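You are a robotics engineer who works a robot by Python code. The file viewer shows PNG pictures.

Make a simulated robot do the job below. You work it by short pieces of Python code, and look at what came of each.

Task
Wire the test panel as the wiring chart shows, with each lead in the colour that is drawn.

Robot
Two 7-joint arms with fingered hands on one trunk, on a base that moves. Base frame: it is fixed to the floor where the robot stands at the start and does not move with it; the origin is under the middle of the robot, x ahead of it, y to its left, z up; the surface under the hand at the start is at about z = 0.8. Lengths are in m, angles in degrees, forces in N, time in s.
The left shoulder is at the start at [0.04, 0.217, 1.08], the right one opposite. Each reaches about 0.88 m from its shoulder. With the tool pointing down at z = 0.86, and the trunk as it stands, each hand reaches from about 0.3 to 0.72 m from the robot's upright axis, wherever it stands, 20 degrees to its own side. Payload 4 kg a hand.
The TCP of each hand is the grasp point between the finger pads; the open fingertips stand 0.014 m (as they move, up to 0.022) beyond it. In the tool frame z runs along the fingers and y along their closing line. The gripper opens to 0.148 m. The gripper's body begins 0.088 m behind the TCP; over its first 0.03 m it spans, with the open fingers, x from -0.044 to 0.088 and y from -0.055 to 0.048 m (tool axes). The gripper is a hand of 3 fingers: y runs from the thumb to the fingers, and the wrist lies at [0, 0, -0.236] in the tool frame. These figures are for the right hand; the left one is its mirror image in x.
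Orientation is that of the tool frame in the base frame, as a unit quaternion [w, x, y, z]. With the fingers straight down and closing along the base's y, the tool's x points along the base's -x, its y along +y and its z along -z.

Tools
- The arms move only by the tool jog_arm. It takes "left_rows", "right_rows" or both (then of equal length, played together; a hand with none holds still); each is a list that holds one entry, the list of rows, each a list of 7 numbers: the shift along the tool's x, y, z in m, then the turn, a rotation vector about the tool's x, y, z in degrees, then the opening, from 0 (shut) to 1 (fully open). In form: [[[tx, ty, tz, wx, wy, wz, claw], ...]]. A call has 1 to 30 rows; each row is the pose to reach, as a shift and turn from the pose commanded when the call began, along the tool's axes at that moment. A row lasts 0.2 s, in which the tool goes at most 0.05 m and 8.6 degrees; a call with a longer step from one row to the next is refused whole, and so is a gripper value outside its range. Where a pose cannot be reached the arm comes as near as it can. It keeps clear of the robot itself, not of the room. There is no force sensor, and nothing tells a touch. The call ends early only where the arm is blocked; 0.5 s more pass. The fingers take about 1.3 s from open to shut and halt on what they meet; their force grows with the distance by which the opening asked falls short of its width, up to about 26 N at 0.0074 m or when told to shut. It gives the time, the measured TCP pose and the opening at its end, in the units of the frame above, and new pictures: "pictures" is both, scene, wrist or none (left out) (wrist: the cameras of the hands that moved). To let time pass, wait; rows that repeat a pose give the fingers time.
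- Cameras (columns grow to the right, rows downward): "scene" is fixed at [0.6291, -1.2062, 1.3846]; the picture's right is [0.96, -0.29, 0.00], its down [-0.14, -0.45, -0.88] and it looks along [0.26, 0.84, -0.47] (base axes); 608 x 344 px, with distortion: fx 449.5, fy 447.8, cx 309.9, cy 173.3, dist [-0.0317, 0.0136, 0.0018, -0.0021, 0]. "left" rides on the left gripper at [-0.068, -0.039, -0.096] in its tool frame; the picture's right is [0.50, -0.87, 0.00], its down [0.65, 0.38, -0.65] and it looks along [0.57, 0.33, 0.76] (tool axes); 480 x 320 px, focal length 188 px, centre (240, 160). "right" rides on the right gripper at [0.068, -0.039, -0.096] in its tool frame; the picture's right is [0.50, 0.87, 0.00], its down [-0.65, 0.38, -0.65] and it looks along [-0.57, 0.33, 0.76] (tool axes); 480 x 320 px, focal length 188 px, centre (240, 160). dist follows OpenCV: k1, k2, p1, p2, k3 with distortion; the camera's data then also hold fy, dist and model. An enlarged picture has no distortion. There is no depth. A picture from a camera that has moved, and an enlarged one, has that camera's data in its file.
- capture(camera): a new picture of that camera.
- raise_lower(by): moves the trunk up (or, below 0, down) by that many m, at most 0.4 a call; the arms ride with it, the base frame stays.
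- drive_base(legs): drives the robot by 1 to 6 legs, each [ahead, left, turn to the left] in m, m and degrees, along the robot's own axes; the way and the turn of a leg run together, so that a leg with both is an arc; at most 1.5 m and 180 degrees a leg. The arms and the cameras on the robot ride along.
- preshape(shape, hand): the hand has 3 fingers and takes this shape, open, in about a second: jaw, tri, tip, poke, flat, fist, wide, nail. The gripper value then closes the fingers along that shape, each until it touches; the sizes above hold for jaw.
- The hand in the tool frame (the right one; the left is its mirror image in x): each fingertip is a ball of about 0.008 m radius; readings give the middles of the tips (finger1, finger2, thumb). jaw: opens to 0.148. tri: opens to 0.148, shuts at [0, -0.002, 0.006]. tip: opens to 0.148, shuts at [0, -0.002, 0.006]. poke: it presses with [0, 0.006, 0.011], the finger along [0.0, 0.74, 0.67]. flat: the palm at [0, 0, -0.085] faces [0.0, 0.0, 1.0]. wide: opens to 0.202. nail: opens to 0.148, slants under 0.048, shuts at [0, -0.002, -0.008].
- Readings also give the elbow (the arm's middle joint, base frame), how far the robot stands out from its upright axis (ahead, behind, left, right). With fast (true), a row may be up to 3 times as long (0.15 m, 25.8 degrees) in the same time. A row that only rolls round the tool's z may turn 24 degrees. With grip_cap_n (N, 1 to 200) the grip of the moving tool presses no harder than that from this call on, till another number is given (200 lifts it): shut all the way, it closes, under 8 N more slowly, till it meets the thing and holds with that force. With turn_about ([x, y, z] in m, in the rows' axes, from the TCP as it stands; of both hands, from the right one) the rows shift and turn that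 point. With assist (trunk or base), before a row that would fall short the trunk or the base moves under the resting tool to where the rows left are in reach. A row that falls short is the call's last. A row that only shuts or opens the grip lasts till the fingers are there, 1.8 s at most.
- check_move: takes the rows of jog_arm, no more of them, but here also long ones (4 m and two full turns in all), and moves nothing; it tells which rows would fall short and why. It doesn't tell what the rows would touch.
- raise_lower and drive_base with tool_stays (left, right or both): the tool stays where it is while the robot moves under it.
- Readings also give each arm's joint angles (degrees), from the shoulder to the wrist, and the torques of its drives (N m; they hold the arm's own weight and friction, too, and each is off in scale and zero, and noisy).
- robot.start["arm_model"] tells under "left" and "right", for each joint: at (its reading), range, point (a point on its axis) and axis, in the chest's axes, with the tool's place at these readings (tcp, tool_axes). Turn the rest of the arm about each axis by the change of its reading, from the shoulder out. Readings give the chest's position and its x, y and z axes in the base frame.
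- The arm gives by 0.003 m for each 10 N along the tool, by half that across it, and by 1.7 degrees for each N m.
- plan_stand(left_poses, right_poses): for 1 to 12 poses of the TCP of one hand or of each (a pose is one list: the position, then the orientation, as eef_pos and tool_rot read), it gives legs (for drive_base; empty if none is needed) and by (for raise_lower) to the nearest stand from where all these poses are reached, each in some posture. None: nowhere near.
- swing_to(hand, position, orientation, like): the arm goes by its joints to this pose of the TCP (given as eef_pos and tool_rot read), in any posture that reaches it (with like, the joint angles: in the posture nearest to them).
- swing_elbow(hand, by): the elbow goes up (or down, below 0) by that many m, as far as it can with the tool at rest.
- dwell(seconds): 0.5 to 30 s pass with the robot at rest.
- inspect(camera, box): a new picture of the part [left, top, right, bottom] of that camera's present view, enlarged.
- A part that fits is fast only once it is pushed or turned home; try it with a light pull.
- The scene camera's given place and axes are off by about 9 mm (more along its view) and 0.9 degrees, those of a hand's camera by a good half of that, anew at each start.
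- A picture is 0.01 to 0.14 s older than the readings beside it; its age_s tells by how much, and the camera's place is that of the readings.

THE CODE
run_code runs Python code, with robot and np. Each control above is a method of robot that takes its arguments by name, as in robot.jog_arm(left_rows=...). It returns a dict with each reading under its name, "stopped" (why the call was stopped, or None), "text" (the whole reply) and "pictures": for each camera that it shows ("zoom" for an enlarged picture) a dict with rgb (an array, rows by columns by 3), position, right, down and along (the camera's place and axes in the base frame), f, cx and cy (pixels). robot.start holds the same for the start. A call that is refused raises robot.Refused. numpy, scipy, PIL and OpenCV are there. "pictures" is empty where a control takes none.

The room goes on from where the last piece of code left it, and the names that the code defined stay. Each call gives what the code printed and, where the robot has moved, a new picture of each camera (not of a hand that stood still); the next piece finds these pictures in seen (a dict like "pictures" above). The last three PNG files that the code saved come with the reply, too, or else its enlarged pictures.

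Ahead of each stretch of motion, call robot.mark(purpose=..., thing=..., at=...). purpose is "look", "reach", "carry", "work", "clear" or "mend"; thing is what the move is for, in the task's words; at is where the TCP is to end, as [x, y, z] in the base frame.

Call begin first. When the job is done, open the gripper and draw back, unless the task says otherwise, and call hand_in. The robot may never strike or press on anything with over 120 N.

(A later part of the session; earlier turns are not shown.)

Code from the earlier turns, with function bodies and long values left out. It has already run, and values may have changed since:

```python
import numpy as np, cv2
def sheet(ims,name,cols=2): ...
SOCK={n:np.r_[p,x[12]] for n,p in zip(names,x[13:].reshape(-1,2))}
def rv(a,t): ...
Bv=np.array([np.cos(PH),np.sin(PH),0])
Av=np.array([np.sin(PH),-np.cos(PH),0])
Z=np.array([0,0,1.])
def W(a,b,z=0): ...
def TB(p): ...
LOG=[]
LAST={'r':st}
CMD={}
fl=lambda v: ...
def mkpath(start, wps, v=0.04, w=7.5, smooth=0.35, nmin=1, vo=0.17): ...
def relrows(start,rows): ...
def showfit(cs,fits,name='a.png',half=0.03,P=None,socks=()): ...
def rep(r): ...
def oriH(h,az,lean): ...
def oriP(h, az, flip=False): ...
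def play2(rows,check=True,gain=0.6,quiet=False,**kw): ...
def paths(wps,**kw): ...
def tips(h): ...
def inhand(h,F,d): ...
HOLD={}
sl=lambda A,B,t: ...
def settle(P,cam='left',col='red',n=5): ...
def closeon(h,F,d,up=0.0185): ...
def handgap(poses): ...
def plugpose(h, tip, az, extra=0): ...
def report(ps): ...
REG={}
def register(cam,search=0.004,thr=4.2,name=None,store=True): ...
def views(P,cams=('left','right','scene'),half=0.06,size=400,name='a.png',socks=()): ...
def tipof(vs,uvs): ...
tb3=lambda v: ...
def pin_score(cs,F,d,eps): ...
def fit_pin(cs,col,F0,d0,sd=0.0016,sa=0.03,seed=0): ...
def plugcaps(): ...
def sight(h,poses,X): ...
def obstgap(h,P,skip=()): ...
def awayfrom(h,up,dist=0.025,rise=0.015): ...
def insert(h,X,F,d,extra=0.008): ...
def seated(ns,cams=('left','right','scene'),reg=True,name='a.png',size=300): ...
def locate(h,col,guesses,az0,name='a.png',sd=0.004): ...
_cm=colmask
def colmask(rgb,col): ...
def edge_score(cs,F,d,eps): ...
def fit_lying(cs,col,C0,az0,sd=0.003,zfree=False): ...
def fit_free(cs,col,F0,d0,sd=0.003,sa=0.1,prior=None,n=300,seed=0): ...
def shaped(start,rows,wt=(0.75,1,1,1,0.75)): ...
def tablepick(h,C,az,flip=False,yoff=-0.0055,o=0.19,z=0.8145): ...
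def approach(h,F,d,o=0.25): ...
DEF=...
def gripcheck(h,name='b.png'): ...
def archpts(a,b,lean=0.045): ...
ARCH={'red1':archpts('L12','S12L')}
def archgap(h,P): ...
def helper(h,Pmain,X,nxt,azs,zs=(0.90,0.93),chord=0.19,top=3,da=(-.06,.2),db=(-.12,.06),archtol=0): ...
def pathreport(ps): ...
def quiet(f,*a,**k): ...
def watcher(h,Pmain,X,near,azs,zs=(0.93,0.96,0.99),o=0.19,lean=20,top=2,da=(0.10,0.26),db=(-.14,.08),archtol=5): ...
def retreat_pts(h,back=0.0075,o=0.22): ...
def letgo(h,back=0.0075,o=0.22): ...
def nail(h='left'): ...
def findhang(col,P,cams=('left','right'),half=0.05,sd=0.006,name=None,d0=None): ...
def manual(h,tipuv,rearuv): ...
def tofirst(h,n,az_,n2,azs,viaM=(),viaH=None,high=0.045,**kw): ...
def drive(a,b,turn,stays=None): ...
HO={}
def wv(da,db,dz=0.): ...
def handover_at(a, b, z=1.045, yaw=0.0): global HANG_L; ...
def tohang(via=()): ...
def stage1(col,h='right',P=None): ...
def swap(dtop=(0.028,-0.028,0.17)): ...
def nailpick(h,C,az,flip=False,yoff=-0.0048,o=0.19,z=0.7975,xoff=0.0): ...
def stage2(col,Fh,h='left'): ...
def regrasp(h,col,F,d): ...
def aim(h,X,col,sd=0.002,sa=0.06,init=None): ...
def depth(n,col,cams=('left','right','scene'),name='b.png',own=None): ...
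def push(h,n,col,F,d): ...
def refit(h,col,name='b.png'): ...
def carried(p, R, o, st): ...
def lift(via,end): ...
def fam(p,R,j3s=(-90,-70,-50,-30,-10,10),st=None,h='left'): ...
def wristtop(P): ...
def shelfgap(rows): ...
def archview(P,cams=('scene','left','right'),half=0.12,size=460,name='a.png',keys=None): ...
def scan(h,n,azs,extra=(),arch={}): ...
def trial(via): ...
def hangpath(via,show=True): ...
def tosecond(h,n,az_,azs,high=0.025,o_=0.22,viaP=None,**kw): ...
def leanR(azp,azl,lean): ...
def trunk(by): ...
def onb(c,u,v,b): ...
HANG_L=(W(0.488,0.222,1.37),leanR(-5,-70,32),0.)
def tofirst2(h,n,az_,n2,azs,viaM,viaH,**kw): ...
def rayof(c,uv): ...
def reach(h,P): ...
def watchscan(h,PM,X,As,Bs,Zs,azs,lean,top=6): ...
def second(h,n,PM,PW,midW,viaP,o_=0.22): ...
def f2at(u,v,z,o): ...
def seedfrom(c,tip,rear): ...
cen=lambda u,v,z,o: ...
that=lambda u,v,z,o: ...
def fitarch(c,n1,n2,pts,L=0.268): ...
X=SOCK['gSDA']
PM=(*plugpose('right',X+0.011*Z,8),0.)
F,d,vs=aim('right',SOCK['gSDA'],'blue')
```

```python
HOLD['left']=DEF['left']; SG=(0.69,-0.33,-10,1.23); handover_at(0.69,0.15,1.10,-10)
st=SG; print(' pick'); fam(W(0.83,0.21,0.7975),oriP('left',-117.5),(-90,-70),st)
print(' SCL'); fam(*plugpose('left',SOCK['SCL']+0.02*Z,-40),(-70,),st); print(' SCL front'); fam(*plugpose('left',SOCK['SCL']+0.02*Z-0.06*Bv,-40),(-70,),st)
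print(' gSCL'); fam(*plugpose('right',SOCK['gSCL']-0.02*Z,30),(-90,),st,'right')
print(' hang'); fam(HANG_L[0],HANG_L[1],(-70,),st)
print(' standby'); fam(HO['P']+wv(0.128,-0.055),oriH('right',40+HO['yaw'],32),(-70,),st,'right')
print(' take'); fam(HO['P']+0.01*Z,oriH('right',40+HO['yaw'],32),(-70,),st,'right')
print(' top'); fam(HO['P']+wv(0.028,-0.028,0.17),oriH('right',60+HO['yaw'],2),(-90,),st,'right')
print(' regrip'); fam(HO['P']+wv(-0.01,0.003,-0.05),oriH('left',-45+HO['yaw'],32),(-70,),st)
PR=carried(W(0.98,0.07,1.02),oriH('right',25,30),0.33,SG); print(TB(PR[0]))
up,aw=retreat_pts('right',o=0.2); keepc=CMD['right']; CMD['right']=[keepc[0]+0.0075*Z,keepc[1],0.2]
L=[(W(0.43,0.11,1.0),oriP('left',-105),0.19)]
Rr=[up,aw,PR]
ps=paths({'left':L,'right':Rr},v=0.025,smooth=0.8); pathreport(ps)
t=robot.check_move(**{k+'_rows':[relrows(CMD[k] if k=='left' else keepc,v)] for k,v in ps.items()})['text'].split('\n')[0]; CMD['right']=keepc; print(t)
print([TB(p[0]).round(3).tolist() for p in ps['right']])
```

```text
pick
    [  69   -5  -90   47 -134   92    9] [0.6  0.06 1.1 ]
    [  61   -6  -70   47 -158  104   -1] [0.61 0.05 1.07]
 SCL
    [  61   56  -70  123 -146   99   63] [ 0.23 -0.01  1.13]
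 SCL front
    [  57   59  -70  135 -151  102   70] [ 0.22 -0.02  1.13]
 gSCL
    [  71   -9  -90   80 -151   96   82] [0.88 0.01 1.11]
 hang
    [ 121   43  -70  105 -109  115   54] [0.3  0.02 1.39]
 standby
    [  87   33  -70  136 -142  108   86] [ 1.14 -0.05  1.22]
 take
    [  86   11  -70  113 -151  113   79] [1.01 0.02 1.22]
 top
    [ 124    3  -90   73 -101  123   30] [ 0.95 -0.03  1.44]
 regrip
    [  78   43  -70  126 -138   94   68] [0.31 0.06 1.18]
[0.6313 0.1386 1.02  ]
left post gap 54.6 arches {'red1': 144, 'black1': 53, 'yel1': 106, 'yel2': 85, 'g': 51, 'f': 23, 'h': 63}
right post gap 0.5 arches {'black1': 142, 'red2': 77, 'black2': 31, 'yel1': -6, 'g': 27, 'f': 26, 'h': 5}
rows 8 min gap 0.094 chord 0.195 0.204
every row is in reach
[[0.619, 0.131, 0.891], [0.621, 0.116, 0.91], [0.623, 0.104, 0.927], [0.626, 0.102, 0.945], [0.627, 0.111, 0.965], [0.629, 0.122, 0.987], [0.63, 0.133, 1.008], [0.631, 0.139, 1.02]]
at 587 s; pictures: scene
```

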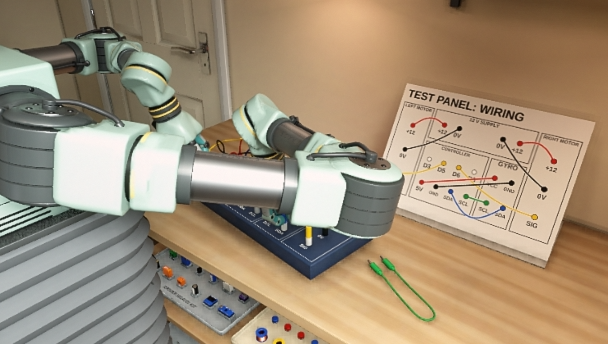

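```python
keepc=CMD['right']; CMD['right']=[keepc[0]+0.0075*Z,keepc[1],0.2]
Rr=[up,(W(0.635,0.095,0.945),oriH('right',15,18),0.2),(W(0.675,0.10,1.0),oriH('right',35,24),0.33)]
ps=paths({'left':L,'right':Rr},v=0.025,smooth=0.8); pathreport(ps)
t=robot.check_move(**{k+'_rows':[relrows(CMD[k] if k=='left' else keepc,v)] for k,v in ps.items()})['text'].split('\n')[0]; CMD['right']=keepc; print(t); assert t.startswith('every')
letgo('right',o=0.2); THING='green lead'; robot.mark(purpose='reach',thing=THING,at=fl(W(0.83,0.21,0.81))); r=play2(ps)
seated(['SDA','gSDA'],cams=('left','right','scene'),size=260,name='b.png')
AV=archview(W(0.55,0.16,0.93),half=0.14,cams=('scene','left','right'),size=440,name='a.png',keys=('h',))
```

```text
left post gap 55.0 arches {'red1': 144, 'black1': 53, 'yel1': 106, 'yel2': 85, 'g': 51, 'f': 22, 'h': 63}
right post gap 0.7 arches {'black1': 142, 'red2': 76, 'black2': 31, 'yel1': -6, 'g': 27, 'f': 26, 'h': 5}
rows 7 min gap 0.095 chord 0.197 0.245
every row is in reach
R t 588.6 [0.6174 0.1379 0.8796] err [-0.9 -0.1 -0.8] [ 0.   0.1 -0.1] gap 0.0306 q [75, 50, -84, 128, -148, 104, 95]
L t 590.6 [0.4292 0.1097 1.0002] err [-0.8 -0.3  0.2] [-0.1  0.2  0.1] gap 0.0302 q [101, 13, -91, 107, -113, 107, 47]
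R t 590.6 [0.675  0.1008 1.0003] err [-0.   0.8  0.3] [-0.1 -0.1  0. ] gap 0.049 q [84, 70, -72, 136, -122, 94, 60]
left {'D9': (-1.0, 0.8), 'gSCL': (-1.4, 0.7)}
  reg [-0.1 -0.7  0.1 -2.2  0.2  0.4] worst 0.7
right {'D9': (-0.3, 1.4), 'SCL': (-0.4, 1.4), 'gSCL': (-0.5, 1.5)}
  reg [-0.5 -0.7 -0.1 -0.7  0.8  1.1] worst 0.7
at 591 s; pictures: scene, right, left, b.png, a.png
```

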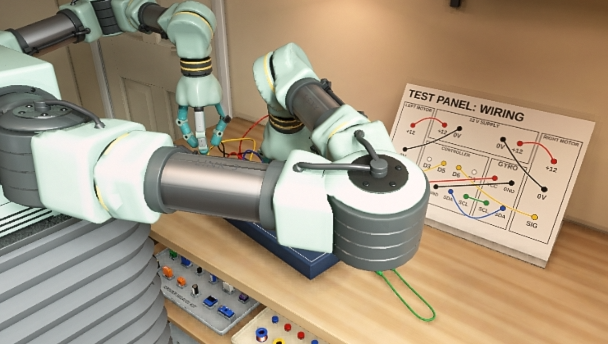

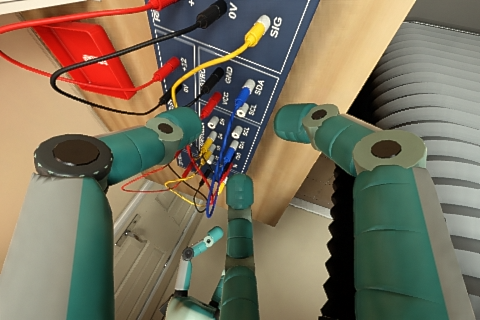

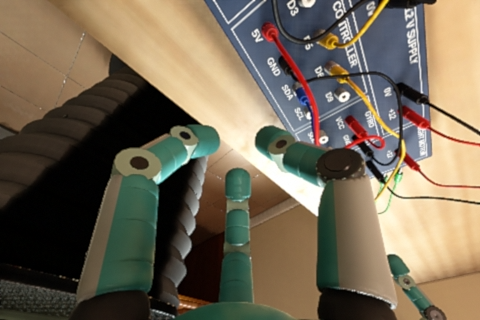

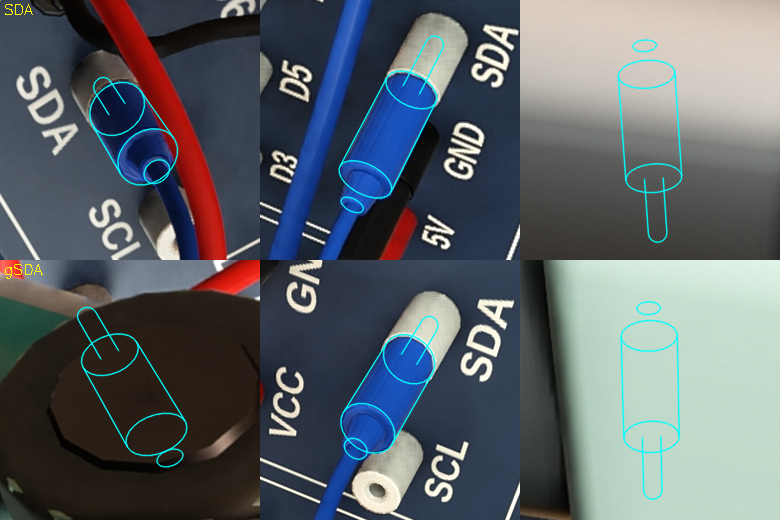

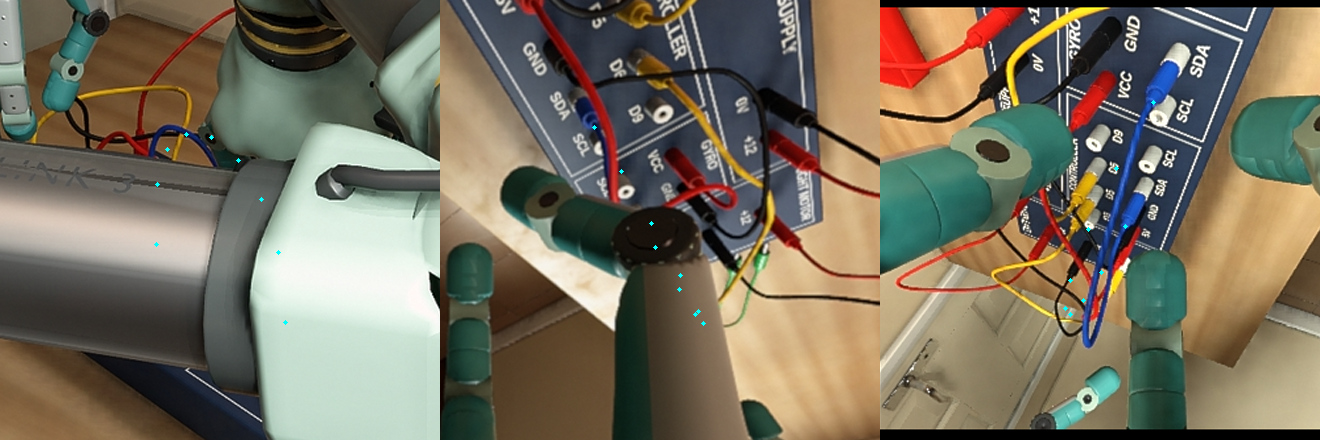

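```python
ARCH['h']=archpts('SDA','gSDA',-0.012)
trunk(0.06); r=drive(*SG[:3]); print(TB(r['left_elbow']),TB(r['right_elbow']))
nail(); Rp=oriP('left',-117.5)
ps=paths({'left':[(W(0.825,0.18,0.97),Rp,0.45),(W(0.829,0.206,0.865),Rp,0.2)]},v=0.028,vo=0.12,smooth=1.0); pathreport(ps)
print('gap',min(handgap({'left':P,'right':tuple(CMD['right'])}) for P in ps['left']))
play2(ps,grip_cap_n=200); print(TB(LAST['r']['left_elbow']))
REG.clear(); pl=locate('left','green',[(0.8300,0.2105),(0.8163,0.184)],-117.5)
```

```text
t 592.1 chest 1.2283 [0.43   0.1112 1.0607] [0.6746 0.1011 1.0594]
t 595.2 stand [ 0.689 -0.329 -9.8  ] [0.7734 0.0694 1.0607] [1.0161 0.0294 1.0604] chest z 1.2281
[0.4948 0.1044 1.3007] [ 1.2687 -0.2414  1.225 ]
left post gap 60.8 arches {'red2': 59, 'black2': 67, 'yel1': 89, 'h': 129}
gap 0.129
L t 599.5 [0.8316 0.2057 0.8661] err [ 2.6 -0.3  1.1] [ 0.1 -0.1  0. ] gap 0.0301 q [82, -1, -103, 61, -117, 90, 19]
[0.5791 0.0952 1.1725]
[0.8288 0.2129 0.806 ] -116.3 0.85
[0.8152 0.1861 0.806 ] -117.0 0.85
at 600 s; pictures: scene, right, left, a.png
```

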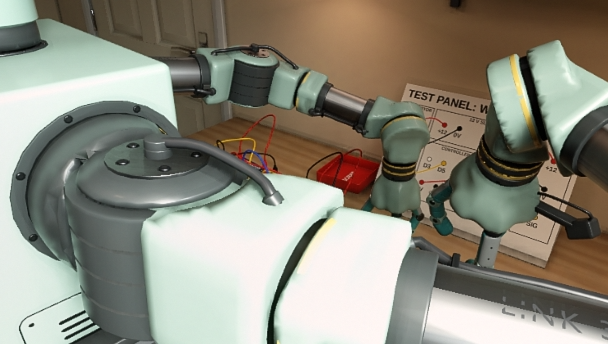

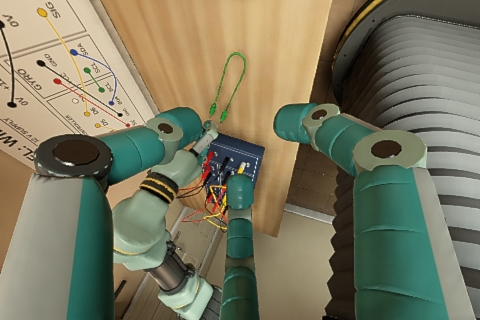

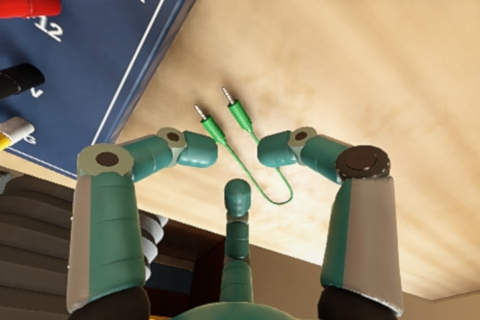

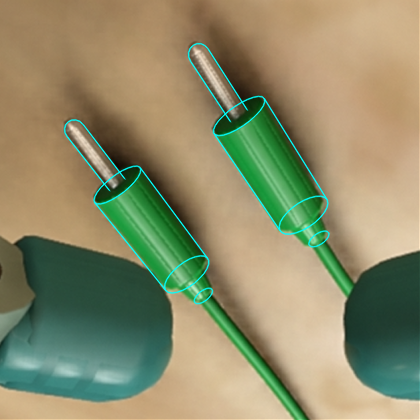

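```python
okp=nailpick('left',pl[0][0],-116.6,xoff=0.001); print(okp)
if okp:
    tohang([(0.818,0.202,0.97,0.3),(0.785,0.185,1.12,0.7),(0.745,0.165,1.30,1.0)])
    print(settle(HO['P'],'right','green',8))
    F,d,s=findhang('green',HO['P'],sd=0.008,name='a.png')
```

```text
L t 601.1 [0.826  0.2104 0.7995] err [-0.6  2.1  2. ] [ 0.   0.  -0.3] gap 0.0293 q [76, -3, -104, 52, -118, 84, 17]
[[-18.9, 11.5, -7.4], [18.9, 11.0, -7.8], [0.4, -22.4, -7.9]]
L t 601.9 [0.8271 0.2102 0.8005] err [0.6 2.  3. ] [ 0.  -0.2 -0.4] gap 0.0162 q [76, -3, -104, 52, -118, 84, 17]
[[-13.9, 8.1, -8.4], [14.4, 8.2, -8.1], [-0.1, -16.7, -7.6]]
L t 603.4 [0.8284 0.2096 0.8323] err [1.8 1.3 0.8] [ 0.   0.  -0.4] gap 0.0165 q [79, -2, -104, 57, -118, 86, 18]
[[-11.7, 7.0, -9.5], [11.1, 7.1, -10.8], [-0.1, -16.5, -9.0]] separation 23.6
True
left post gap 59.5 arches {'red2': 43, 'black2': 64, 'yel1': 94}
right post gap 1000 arches {}
rows 22 min gap 0.111 chord 0.192 0.341
L t 609.1 [0.6241 0.1333 1.3445] err [ 0.   0.1 -0.5] [-0.2  0.2 -0.2] gap 0.0156 q [124, 44, -72, 106, -106, 113, 54]
R t 609.1 [0.8082 0.072  1.0999] err [ 1.7 -1.7 -0.1] [-0.2 -0.1  0.2] gap 0.0488 q [92, 34, -74, 138, -138, 105, 90]
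[[-11.7, 7.0, -9.5], [11.3, 7.2, -9.0], [-0.8, -15.8, -8.6]]
1
hang [0.6984 0.1453 1.0893] [1.6 0.6] score [1.96 1.74] spread 1.1
at 610 s; pictures: scene, right, left, a.png
```

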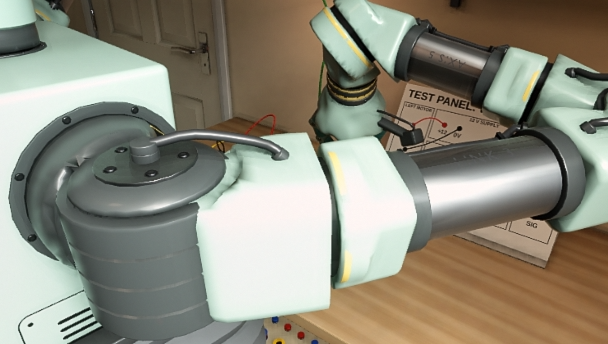

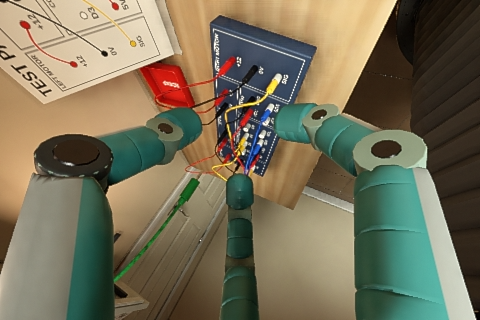

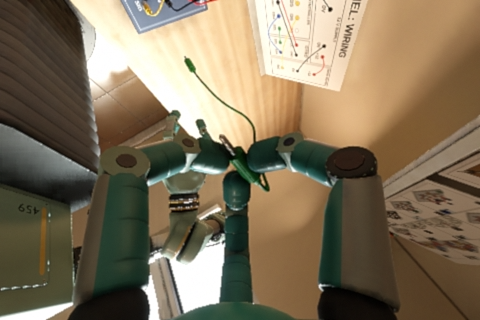

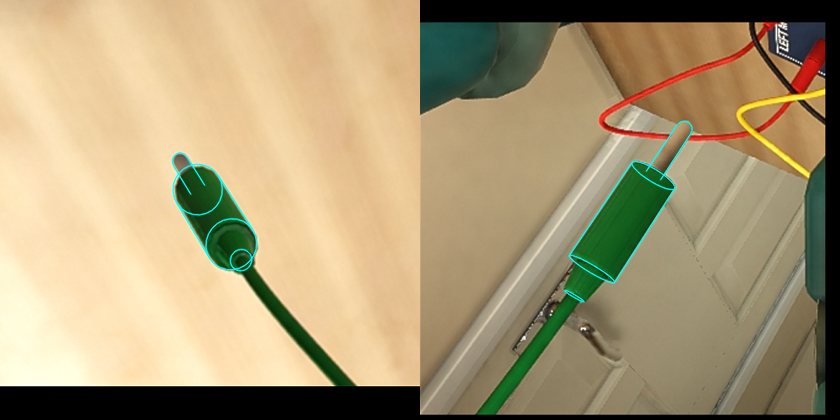

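```python
stage1('green',P=F-0.013*d)
```

```text
hang [0.6986 0.1454 1.0892] [1.8 0.3] score [1.93 1.96] spread 0.2
R t 611.6 [0.7011 0.142  1.1118] err [ 0.2 -1.3 -1.1] [-0.3 -0.   0.1] gap 0.0354 q [94, 15, -77, 116, -141, 104, 89]
hang [0.6988 0.1447 1.0841] [-2.   1.9] score [1.05 1.09] spread 5.9
right F [ 9.7  6.4 25.4] d [0.41 0.26 0.87] axis at tips [0.5 0.6 6. ] grip from front 22.2 tilt from vertical [-2.   1.9]
Traceback (most recent call last):
  File "code243", line 1, in <module>
    stage1('green',P=F-0.013*d)
    ~~~~~~^^^^^^^^^^^^^^^^^^^^^
  File "code100", line 17, in stage1
    F2,d2,s=findhang(col,F-0.013*d,sd=0.003,d0=d); c,g=inhand(h,F2,d2); assert s>1.1 and np.linalg.norm(c[:2])<0.009
                                                                               ^^^^^^^^^^^^^^^^^^^^^^^^^^^^^^^^^^^^^
AssertionError
at 612 s; pictures: scene, right, a.png
```

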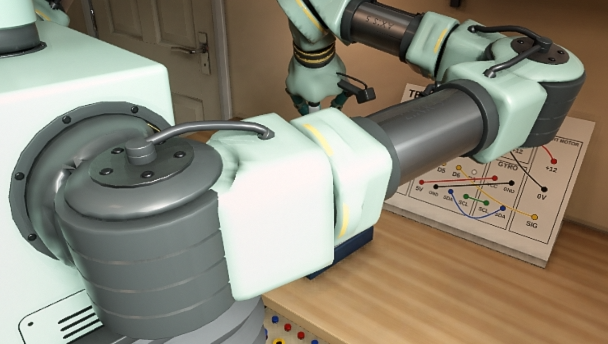

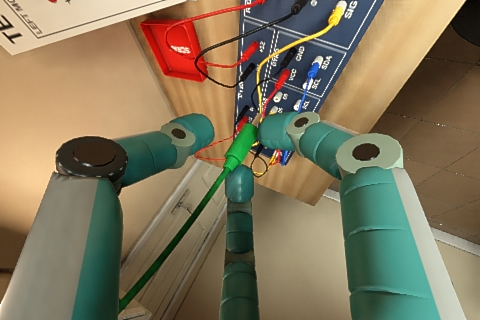

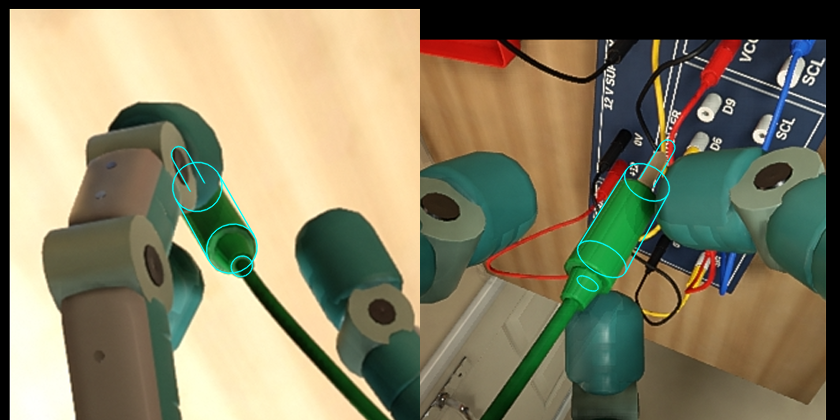

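```python
vs=LAST['hang'][0]; F1=W(0.6986,0.1454,1.0892); d1=-Z+0.03*Av; d1/=np.linalg.norm(d1)
fits=[fit_free(vs,'green',F1,d1,0.001,0.03,seed=s,n=300) for s in(0,1)]; F2,d2,s=max(fits,key=lambda t:t[2]); print(TB(F2),s); showfit(vs,[(F2,d2)],'a.png',0.05,F2-0.01*d2); c,g=inhand('right',F2,d2)
if s>1.1 and np.linalg.norm(F2-F1)<0.004: closeon('right',F2,d2); print(gripcheck('right','c.png'))
```

```text
[0.7    0.1442 1.0885] 0.9098311268934718
right F [ 8.8  5.  21.1] d [0.52 0.25 0.81] axis at tips [-0.9  0.3  6. ] grip from front 18.6 tilt from vertical [ 4.2 -1.9]
at 612 s; pictures: a.png
```

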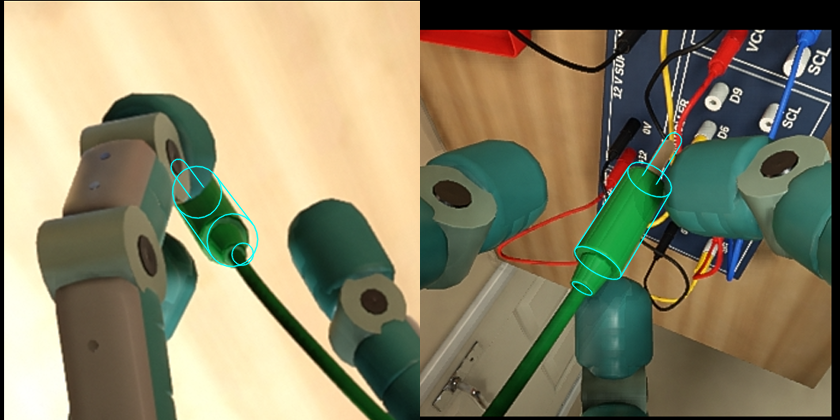

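```python
closeon('right',0.5*(F2+F1),d2); print(gripcheck('right','c.png'))
_cm0=_cm
def _cm(rgb,col):
    if col!='green': return _cm0(rgb,col)
    x=cv2.GaussianBlur(rgb.astype(np.float32),(0,0),1.0); R,G,B=x[...,0],x[...,1],x[...,2]; sm=lambda v:np.clip(v,0,1)
    return sm(((G-B)/(G+8)-0.33)/0.12)*sm(((G-R)/(G+8)-0.2)/0.15)
sheet([np.dstack([(255*colmask(c['rgb'],'green')).astype(np.uint8)]*3) for c in vs],'b.png',cols=2)
```

```text
R t 613.9 [0.6976 0.145  1.1129] err [-1.8  1.8  0.1] [-0.2 -0.   0.1] gap 0.0107 q [94, 14, -77, 116, -141, 103, 89]
[[11.5, 6.1, 4.2], [-8.3, 5.8, 5.7], [0.3, -10.3, 4.8]]
tip radii [11.7 10.8 10.9]
True
at 614 s; pictures: scene, right, c.png, b.png
```

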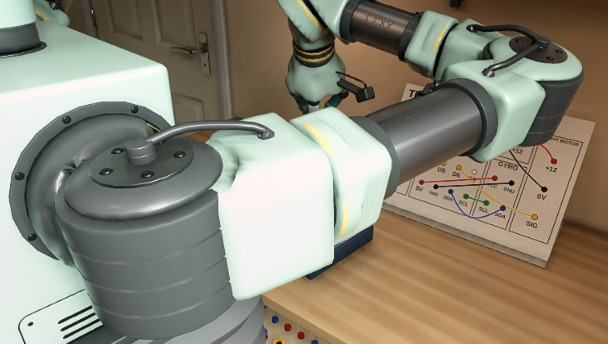

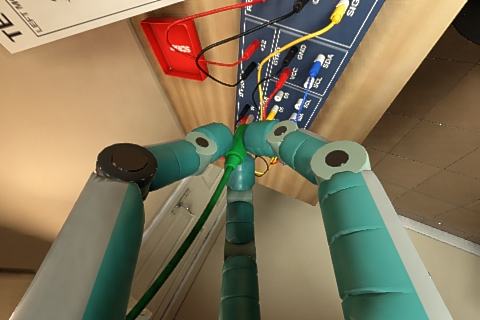

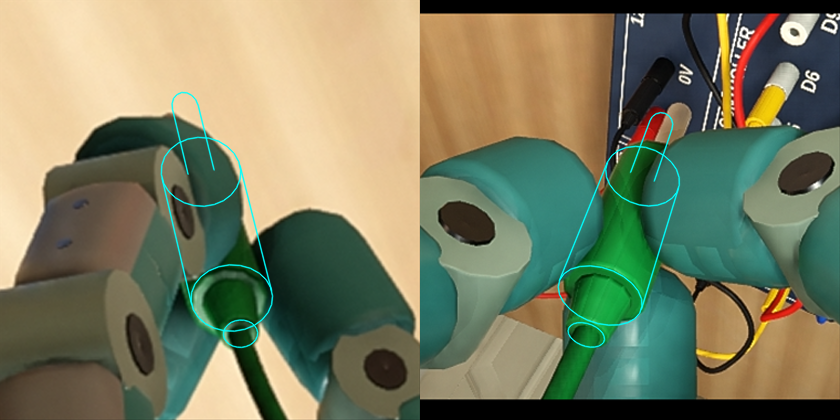

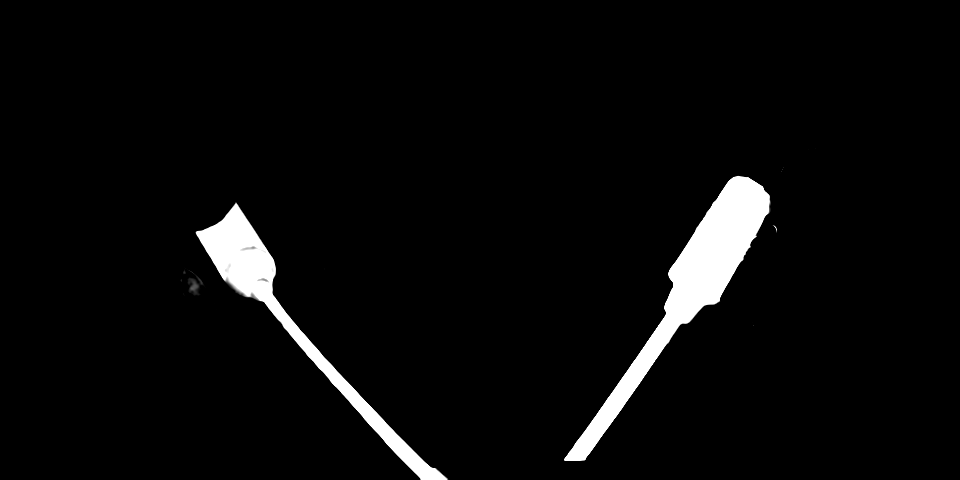

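```python
Fh=swap(); stage2('green',Fh)
```

```text
rows 13 min gap 0.051 chord 0.153 0.227
{'red2': 82, 'black2': 69, 'yel1': 74, 'g': 95, 'f': 86, 'h': 37} 1000
L t 617.4 [0.6794 0.1521 1.051 ] err [ 0.3 -0.6 -0.1] [ 0.  -0.1  0.2] gap 0.016 q [86, 45, -80, 128, -133, 86, 75]
R t 617.4 [0.7118 0.1174 1.2689] err [-1.  -0.2 -1.1] [ 0.4  0.  -0.1] gap 0.0101 q [122, 3, -84, 75, -107, 128, 32]
[[-11.7, 7.0, -9.5], [11.9, 5.9, -8.7], [0.2, -17.2, -8.8]] [[9.4, 6.2, 5.1], [-9.3, 5.0, 5.5], [0.3, -10.3, 4.8]]
hang [0.6899 0.1669 1.0334] [2.3 0.1] score [1.31 1.3 ] spread 0.0
left F [ 1.7 -7.6 24.2] d [-0.42  0.27  0.86] axis at tips [ 10.6 -13.4   6. ] grip from front 21.1 tilt from vertical [2.3 0.1]
L t 621.7 [0.6872 0.1657 1.0538] err [ 0.5  0.5 -2.2] [ 0.  -0.1  0.2] gap 0.0429 q [87, 43, -80, 125, -132, 86, 73]
hang [0.6887 0.1646 1.0313] [ 3.3 -0. ] score [1.46 1.5 ] spread 0.2
left F [-9.1  7.3 19.4] d [-0.41  0.28  0.87] axis at tips [-2.8  3.   6. ] grip from front 15.4 tilt from vertical [ 3.3 -0. ]
L t 624.2 [0.6853 0.1623 1.0556] err [-0.  -1.   0.3] [ 0.  -0.1  0.1] gap 0.0105 q [87, 43, -80, 126, -132, 86, 74]
[[-9.2, 5.3, 5.5], [9.1, 5.8, 4.2], [-0.1, -12.8, 4.7]]
tip radii [10.9 11.2 12.2]
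at 624 s; pictures: scene, right, left, b.png
```

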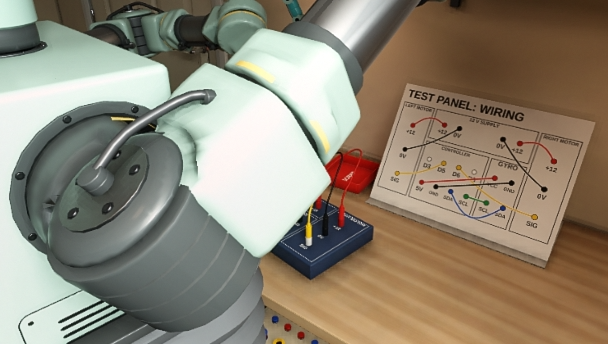

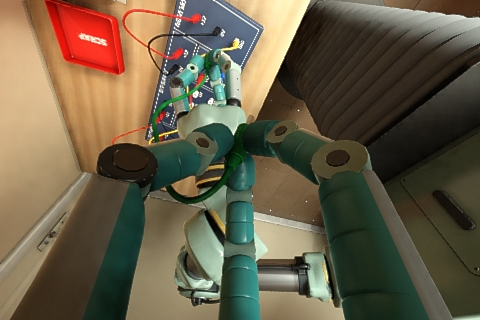

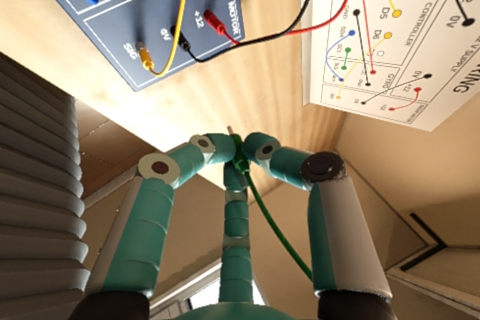

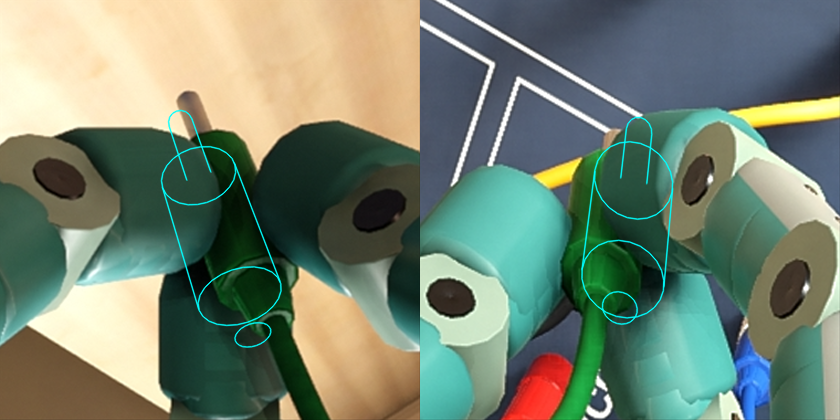

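```python
manual('left',[(189,102),(194,140)],[(271,322),(177,312)])
print('right first'); scan('right','gSCL',(15,20,25,30)); scan('left','SCL',(-45,-50,-55,-60,-65),('gSCL',))
print('left first'); scan('left','SCL',(-35,-40,-45)); scan('right','gSCL',(25,30,35,40),('SCL',))
AV=archview(W(0.56,0.16,0.93),half=0.12,cams=('right',),size=640,name='a.png',keys=('h','f'))
```

```text
len 47.7 res [0.2 0.2] [0.1 0.1]
left F [-5.1  0.6 23.3] d [-0.25  0.15  0.96] axis at tips [-0.6 -2.1  6. ] grip from front 18.1 tilt from vertical [12.5  8.3]
right first
   right gSCL 15 9.7 open 10.5 {'g': 7, 'f': 14, 'h': -24}
   right gSCL 20 11.7 open 9.2 {'g': 3, 'h': -24}
   right gSCL 25 12.3 open 7.3 {'g': 0, 'h': -23}
   right gSCL 30 10.5 open 5.3 {'yel1': 14, 'g': -2, 'f': 12, 'h': -23}
   left SCL -45 7.0 open 0.6 {'yel1': 3, 'f': -19, 'h': -21}
   left SCL -50 8.9 open 3.3 {'yel1': 2, 'f': -20, 'h': -21}
   left SCL -55 10.9 open 6.3 {'yel1': 1, 'f': -22, 'h': -21}
   left SCL -60 10.6 open 9.3 {'black1': 7, 'yel1': 0, 'f': -23, 'h': -21}
   left SCL -65 7.8 open 7.7 {'black1': 0, 'yel1': 0, 'f': -24, 'h': -20}
left first
   left SCL -35 11.4 open 11.8 {'yel1': 8, 'f': -15, 'h': -22}
   left SCL -40 13.1 open 14.0 {'yel1': 6, 'f': -17, 'h': -21}
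   left SCL -45 14.8 open 14.4 {'yel1': 3, 'f': -19, 'h': -21}
   right gSCL 25 7.5 open 0.3 {'g': 0, 'h': -23}
   right gSCL 30 8.8 open 2.2 {'yel1': 14, 'g': -2, 'f': 12, 'h': -23}
   right gSCL 35 8.7 open 3.1 {'yel1': 13, 'g': -2, 'f': 9, 'h': -23}
   right gSCL 40 7.0 open 1.1 {'yel1': 10, 'g': -1, 'f': 7, 'h': -23}
at 624 s; pictures: a.png
```

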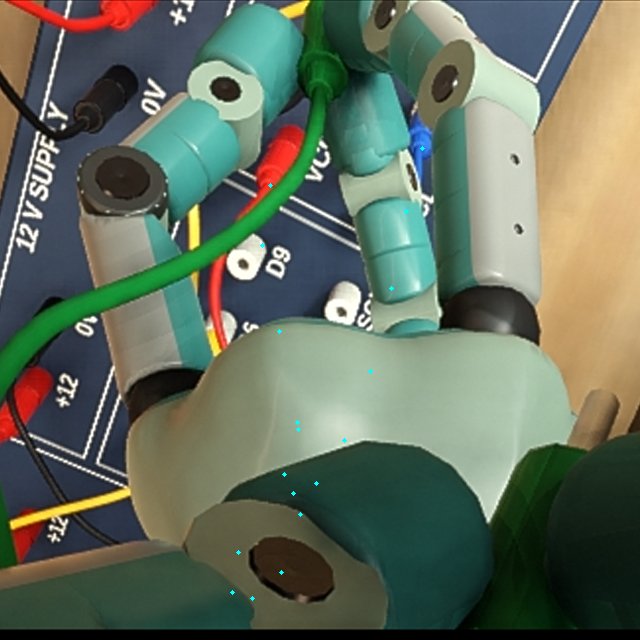

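```python
ps,g,ch=tofirst2('right','gSCL',20,'SCL',(-55,-40),viaM=[(0.705,0.08,1.12),(0.635,0.06,0.97),(0.585,0.075,0.925),(0.576,0.11,0.913)],viaH=[(0.59,0.095,1.045),(0.49,0.08,0.99)],chord=0.18,archtol=0,db=(-.10,-0.03),da=(0.02,0.14))
print([handgap({'left':a,'right':b}) for a,b in zip(ps['left'],ps['right'])])
```

```text
11.6 [0.509 0.055 0.9  ] -55 clear 16.5 angle 75 gap 0.038 {'black1': 118, 'black2': 186, 'yel1': 117, 'yel2': 128, 'g': 92, 'f': 42, 'h': 45}
11.4 [0.489 0.075 0.93 ] -55 clear 13.9 angle 74 gap 0.038 {'black1': 98, 'black2': 191, 'yel1': 119, 'yel2': 121, 'g': 88, 'f': 41, 'h': 49}
11.4 [0.489 0.055 0.9  ] -55 clear 12.4 angle 78 gap 0.055 {'black1': 109, 'yel1': 121, 'yel2': 123, 'g': 88, 'f': 43, 'h': 55}
right post gap 19.0 arches {'black2': 64, 'h': -4, 'red2': 75, 'yel1': 7, 'f': 6, 'g': 14, 'black1': 109, 'yel2': 105}
left post gap 91.5 arches {'red2': 109, 'black2': 76, 'yel1': 89, 'g': 91, 'f': 41, 'h': 32, 'black1': 106, 'yel2': 127}
rows 16 min gap 0.01 chord 0.1 0.206
every row is in reach
[[0.711, 0.113, 1.253], [0.71, 0.106, 1.223], [0.708, 0.098, 1.193], [0.707, 0.091, 1.164], [0.704, 0.084, 1.134], [0.696, 0.079, 1.105], [0.685, 0.074, 1.077], [0.672, 0.071, 1.05], [0.659, 0.067, 1.022], [0.646, 0.064, 0.995], [0.63, 0.064, 0.97], [0.61, 0.069, 0.948], [0.592, 0.08, 0.93], [0.582, 0.102, 0.918], [0.58, 0.13, 0.911], [0.581, 0.146, 0.908]]
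[[0.677, 0.157, 1.054], [0.661, 0.146, 1.053], [0.645, 0.134, 1.051], [0.629, 0.123, 1.049], [0.614, 0.113, 1.047], [0.598, 0.104, 1.043], [0.581, 0.097, 1.038], [0.565, 0.092, 1.03], [0.548, 0.089, 1.022], [0.532, 0.086, 1.012], [0.517, 0.083, 1.003], [0.505, 0.079, 0.992], [0.5, 0.073, 0.979], [0.501, 0.066, 0.964], [0.505, 0.057, 0.948], [0.508, 0.052, 0.94]]
[np.float64(0.04), np.float64(0.037), np.float64(0.032), np.float64(0.031), np.float64(0.032), np.float64(0.029), np.float64(0.023), np.float64(0.017), np.float64(0.018), np.float64(0.023), np.float64(0.025), np.float64(0.018), np.float64(0.01), np.float64(0.013), np.float64(0.031), np.float64(0.038)]
at 624 s; pictures: scene
```

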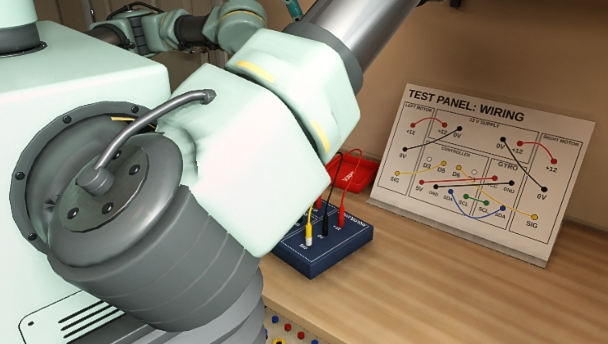

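```python
X=SOCK['gSCL']; PM=(*plugpose('right',X+0.011*Z,20),0.)
for tip in[(0.465,0.07,0.91),(0.46,0.06,0.90),(0.47,0.06,0.91)]:
    P=(*plugpose('left',W(*tip),-55),0.); print(tip,sight('left',{'left':P,'right':PM},X+0.004*Z),reach('left',P),handgap({'left':P,'right':PM}))
PH2=(*plugpose('left',W(0.468,0.065,0.905),-55),0.)
A=[(W(*v[:3]),sl(CMD['right'][1],PM[1],v[3]),0.) for v in[(0.735,0.085,1.14,0.4),(0.675,0.065,0.99,0.85),(0.605,0.07,0.928,1),(0.58,0.11,0.913,1)]]+[PM]
B=[(W(*v[:3]),sl(CMD['left'][1],PH2[1],v[3]),0.) for v in[(0.585,0.10,1.048,0.4),(0.50,0.075,1.0,0.8)]]+[PH2]
ra=mkpath(CMD['right'],A,v=0.03,smooth=0.8); rb=mkpath(CMD['left'],B,v=0.03,smooth=0.8,nmin=len(ra)-4); rb=rb+[rb[-1]]*(len(ra)-len(rb)); ps={'left':rb,'right':ra}
g,ch=pathreport(ps); print([float(handgap({'left':a,'right':b})) for a,b in zip(rb,ra)],[round(float(np.linalg.norm(a[0]-b[0])),3) for a,b in zip(rb,ra)])
print(robot.check_move(**{k+'_rows':[relrows(CMD[k],v)] for k,v in ps.items()})['text'].split('\n')[0])
```

```text
(0.465, 0.07, 0.91) (np.float64(6.0), 305, 132) 139 0.063
(0.46, 0.06, 0.9) (np.float64(5.0), 316, 135) 140 0.075
(0.47, 0.06, 0.91) (np.float64(9.1), 312, 126) 141 0.065
left post gap 86.4 arches {'red2': 110, 'black2': 77, 'yel1': 89, 'g': 81, 'f': 40, 'h': 36, 'black1': 94, 'yel2': 115}
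right post gap 17.1 arches {'black2': 64, 'h': -4, 'red2': 75, 'yel1': 7, 'g': 14, 'f': 6, 'black1': 109, 'yel2': 105}
rows 17 min gap 0.045 chord 0.13 0.208
[0.045, 0.051, 0.057, 0.066, 0.076, 0.078, 0.079, 0.08, 0.083, 0.085, 0.083, 0.075, 0.063, 0.052, 0.054, 0.058, 0.065] [0.208, 0.188, 0.174, 0.167, 0.166, 0.166, 0.168, 0.172, 0.177, 0.18, 0.176, 0.168, 0.153, 0.137, 0.13, 0.138, 0.146]
every row is in reach
at 624 s; pictures: scene
```

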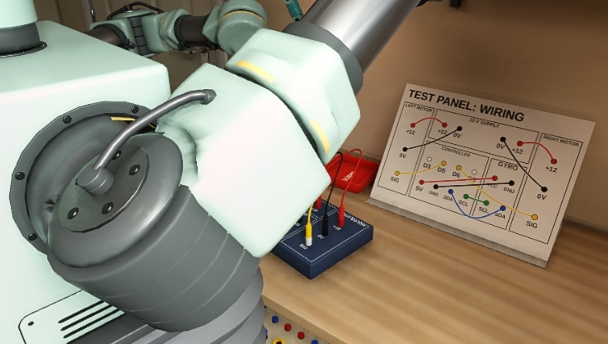

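```python
robot.mark(purpose='carry',thing=THING+' to the gyro SCL socket',at=fl(PM[0])); play2(ps)
F,d,vs=aim('right',SOCK['gSCL'],'green')
```

```text
L t 628.3 [0.4657 0.0614 0.9455] err [-1.7 -0.5  0.9] [ 0.2 -0.1  0.1] gap 0.0108 q [78, 78, -90, 140, -130, 81, 56]
R t 628.3 [0.5833 0.1468 0.9067] err [ 2.5  0.7 -0.8] [-0.1  0.1 -0.1] gap 0.01 q [80, -10, -95, 84, -143, 95, 98]
left 3 sockets [-0.4 -1.6  0.1 -1.8  0.5 -1. ]
right 2 sockets [ 0.4 -1.4 -0.   0.6  0.   0.5]
  left ring 5.7 [0. 0.]  right ring 5.0 [-0.2  0. ]  scene ring 0.5 [-1.   0.8]
tip-socket [ 4.5 -1.2  9.6] tilt [1.1 0.1] scores [0.68 0.64 0.65 0.69] spread [0.3 0.4 0.2 0. ]
at 628 s; pictures: scene, right, left, a.png
```

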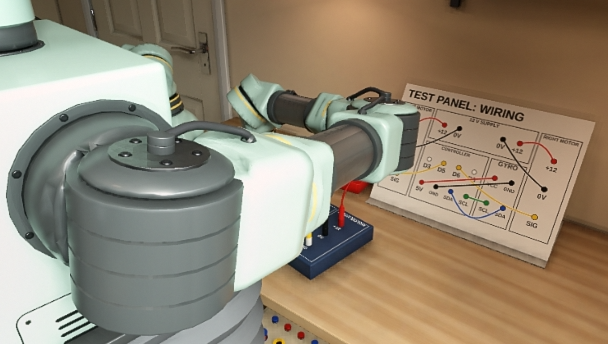

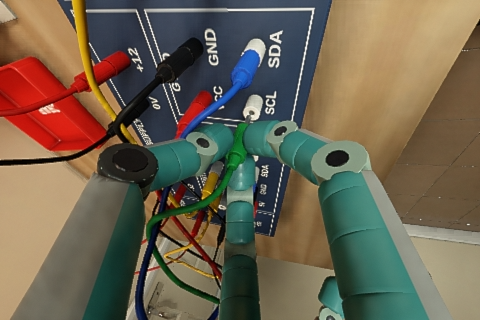

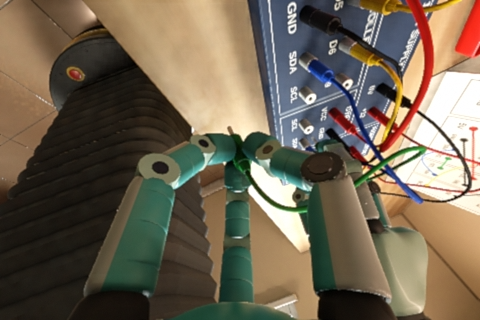

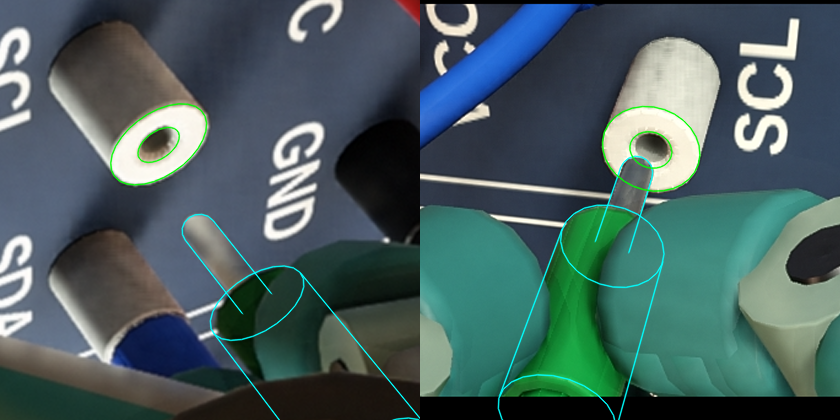

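```python
def insert(h,X,F,d,extra=0.008):
    p,R,o=CMD[h]; tip=F+0.016*d; ax=np.cross(d,-Z); an=np.arcsin(np.linalg.norm(ax)); Q=rv(ax,min(an,np.radians(8))) if an>np.radians(2.0) else np.eye(3)
    R1=Q@R; p1=np.r_[X[:2],tip[2]]+Q@(p-tip); H=tip[2]-X[2]
    steps=[H*0.1,H*0.35,H*0.7,H+0.002,H+0.007,H+0.012,H+0.017,H+0.016+0.6*extra,H+0.016+extra]
    robot.mark(purpose='work',thing=THING+': push the plug home',at=fl(p1-steps[-1]*Z)); t0=LAST['r'][h+'_joint torques'][0]
    r=play2({h:[(p1-s*Z,R1,o) for s in steps]},gain=0); print(tips(h),'shoulder torque drop %.1f'%(t0-r[h+'_joint torques'][0])); return r
push('right','gSCL','green',F,d)
X=SOCK['SCL']; PM=(*plugpose('left',X+0.011*Z,-58),0.); print(reach('left',PM))
watchscan('right',PM,X,(0.62,0.64,0.66),(0.04,0.06,0.08),(0.93,0.96),(10,25,40),20,8)
```

```text
R t 630.7 [0.5756 0.1458 0.8797] err [-2.2 -2.   6.3] [0.1 0.1 0.1] gap 0.0112 q [77, -12, -97, 80, -145, 93, 98]
[[9.8, 4.5, 3.9], [-9.1, 5.2, 4.7], [0.3, -10.3, 4.8]] shoulder torque drop 4.4
gSCL proud by 2.1 mm score 0.32, at 0: 0.16, at +4: 0.14
Traceback (most recent call last):
  File "code251", line 7, in <module>
    push('right','gSCL','green',F,d)
    ~~~~^^^^^^^^^^^^^^^^^^^^^^^^^^^^
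  File "code109", line 12, in push
    r=insert(h,SOCK[n],F,d); USED.add(n); e=pose(r,h)[0][2]-CMD[h][0][2]; z=depth(n,col,own=h); assert 0.004<e<0.0115 and z<0.002,(e,z)
                                                                                                       ^^^^^^^^^^^^^^^^^^^^^^^^^^
AssertionError: (np.float64(0.006295862445162226), np.float64(0.0020999999999999986))
at 631 s; pictures: scene, right, b.png
```

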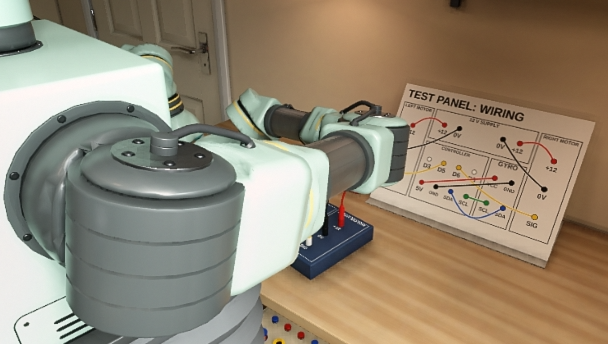

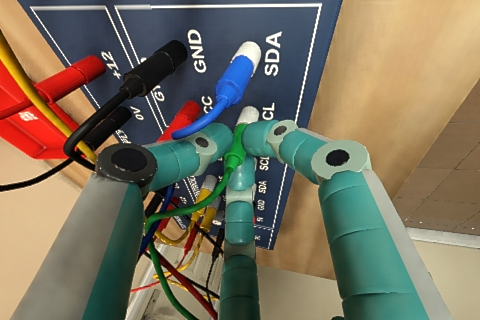

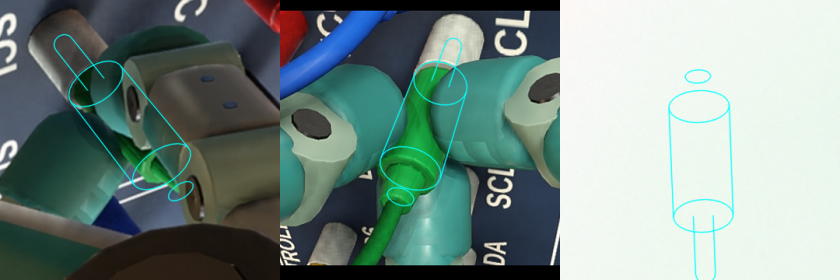

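```python
vs=views(SOCK['gSCL'],('left','right'),half=0.014,size=500,name='a.png'); print(REG.keys())
```

```text
dict_keys(['left', 'right'])
at 631 s; pictures: a.png
```

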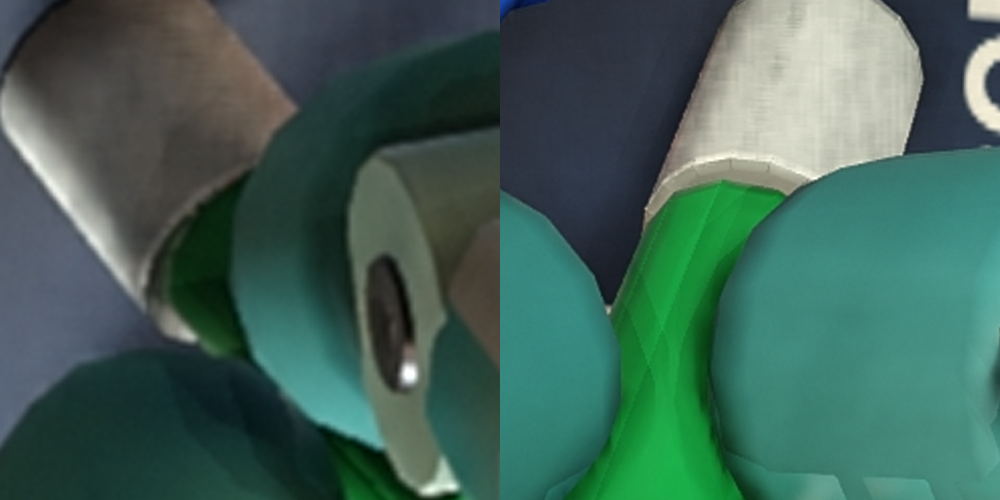

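```python
ims=[]
for n,cam in(('gSDA','right'),('gSCL','right'),('SDA','left'),('gSCL','left')):
    v=views(SOCK[n],(cam,),half=0.012,size=400,name=None)[0]; r_=(SOCK[n]-v['position']); r_/=np.linalg.norm(r_); print(n,cam,'angle from vertical',round(np.degrees(np.arccos(-r_[2]))))
    ims.append((255*(v['rgb']/255.)**0.7).astype(np.uint8))
sheet(ims,'a.png',cols=4)
for r in LOG[-2:]: print(r['t'],r['right_eef_pos'],r['right_joint torques'])
```

```text
gSDA right angle from vertical 26
gSCL right angle from vertical 41
SDA left angle from vertical 40
gSCL left angle from vertical 52
628.3 [0.7729, -0.4159, 0.9067] [15.55, -1.11, 7.39, 1.29, -0.48, -0.31, 0.06]
630.7 [0.7674, -0.4104, 0.8797] [11.12, -2.53, 3.7, 0.42, 0.02, -0.42, 0.06]
at 631 s; pictures: a.png
```

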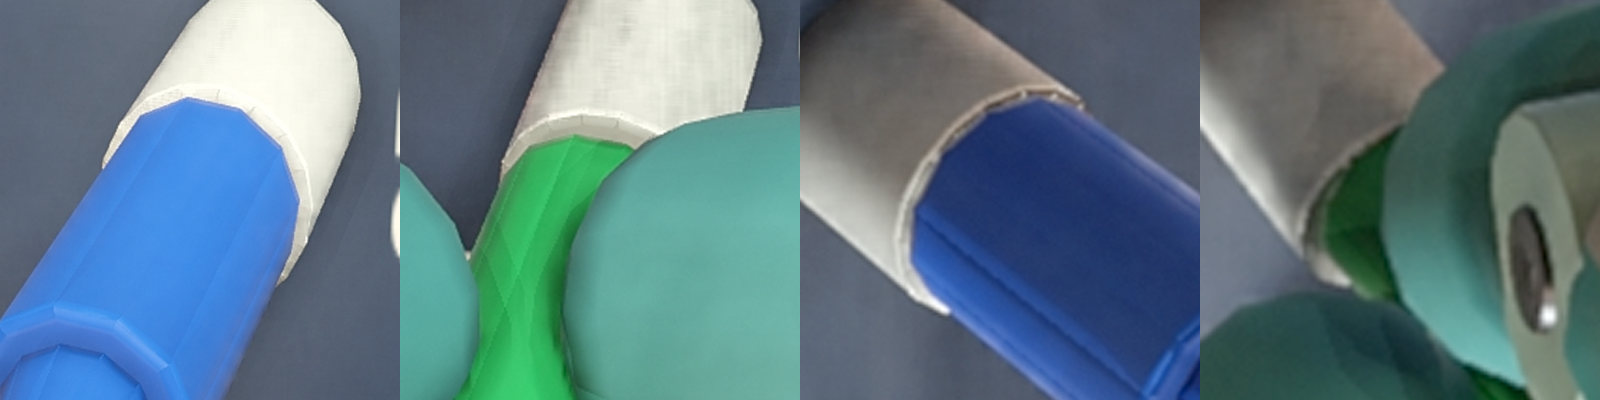

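```python
p,R,o=CMD['right']; robot.mark(purpose='work',thing=THING+': push the plug home',at=fl(p-0.003*Z))
r=play2({'right':[(p-0.002*Z,R,0.),(p-0.0035*Z,R,0.)]},gain=0); print(tips('right'),r['right_joint torques'])
def rims(prs,size=400):
    ims=[]
    for n,cam in prs:
        v=views(SOCK[n],(cam,),half=0.012,size=size,name=None)
        if not v: continue
        v=v[0]; r_=(SOCK[n]-v['position']); r_/=np.linalg.norm(r_); im=(255*(v['rgb']/255.)**0.7).astype(np.uint8); cv2.putText(im,'%s %s %d'%(n,cam,np.degrees(np.arccos(-r_[2]))),(3,14),0,0.5,(255,255,0)); ims.append(im)
    sheet(ims,'a.png',cols=min(len(ims),5))
REG.clear(); rims([('gSCL','right'),('gSCL','left')])
```

```text
R t 631.4 [0.5765 0.1474 0.8799] err [-1.3 -0.3 10. ] [ 0.2 -0.1  0.1] gap 0.0115 q [77, -12, -97, 80, -145, 93, 98]
[[9.8, 4.5, 3.9], [-9.1, 5.2, 4.7], [0.3, -10.3, 4.8]] [8.66, -1.55, 2.38, 0.25, 0.55, -0.41, -0.06]
at 631 s; pictures: scene, a.png
```

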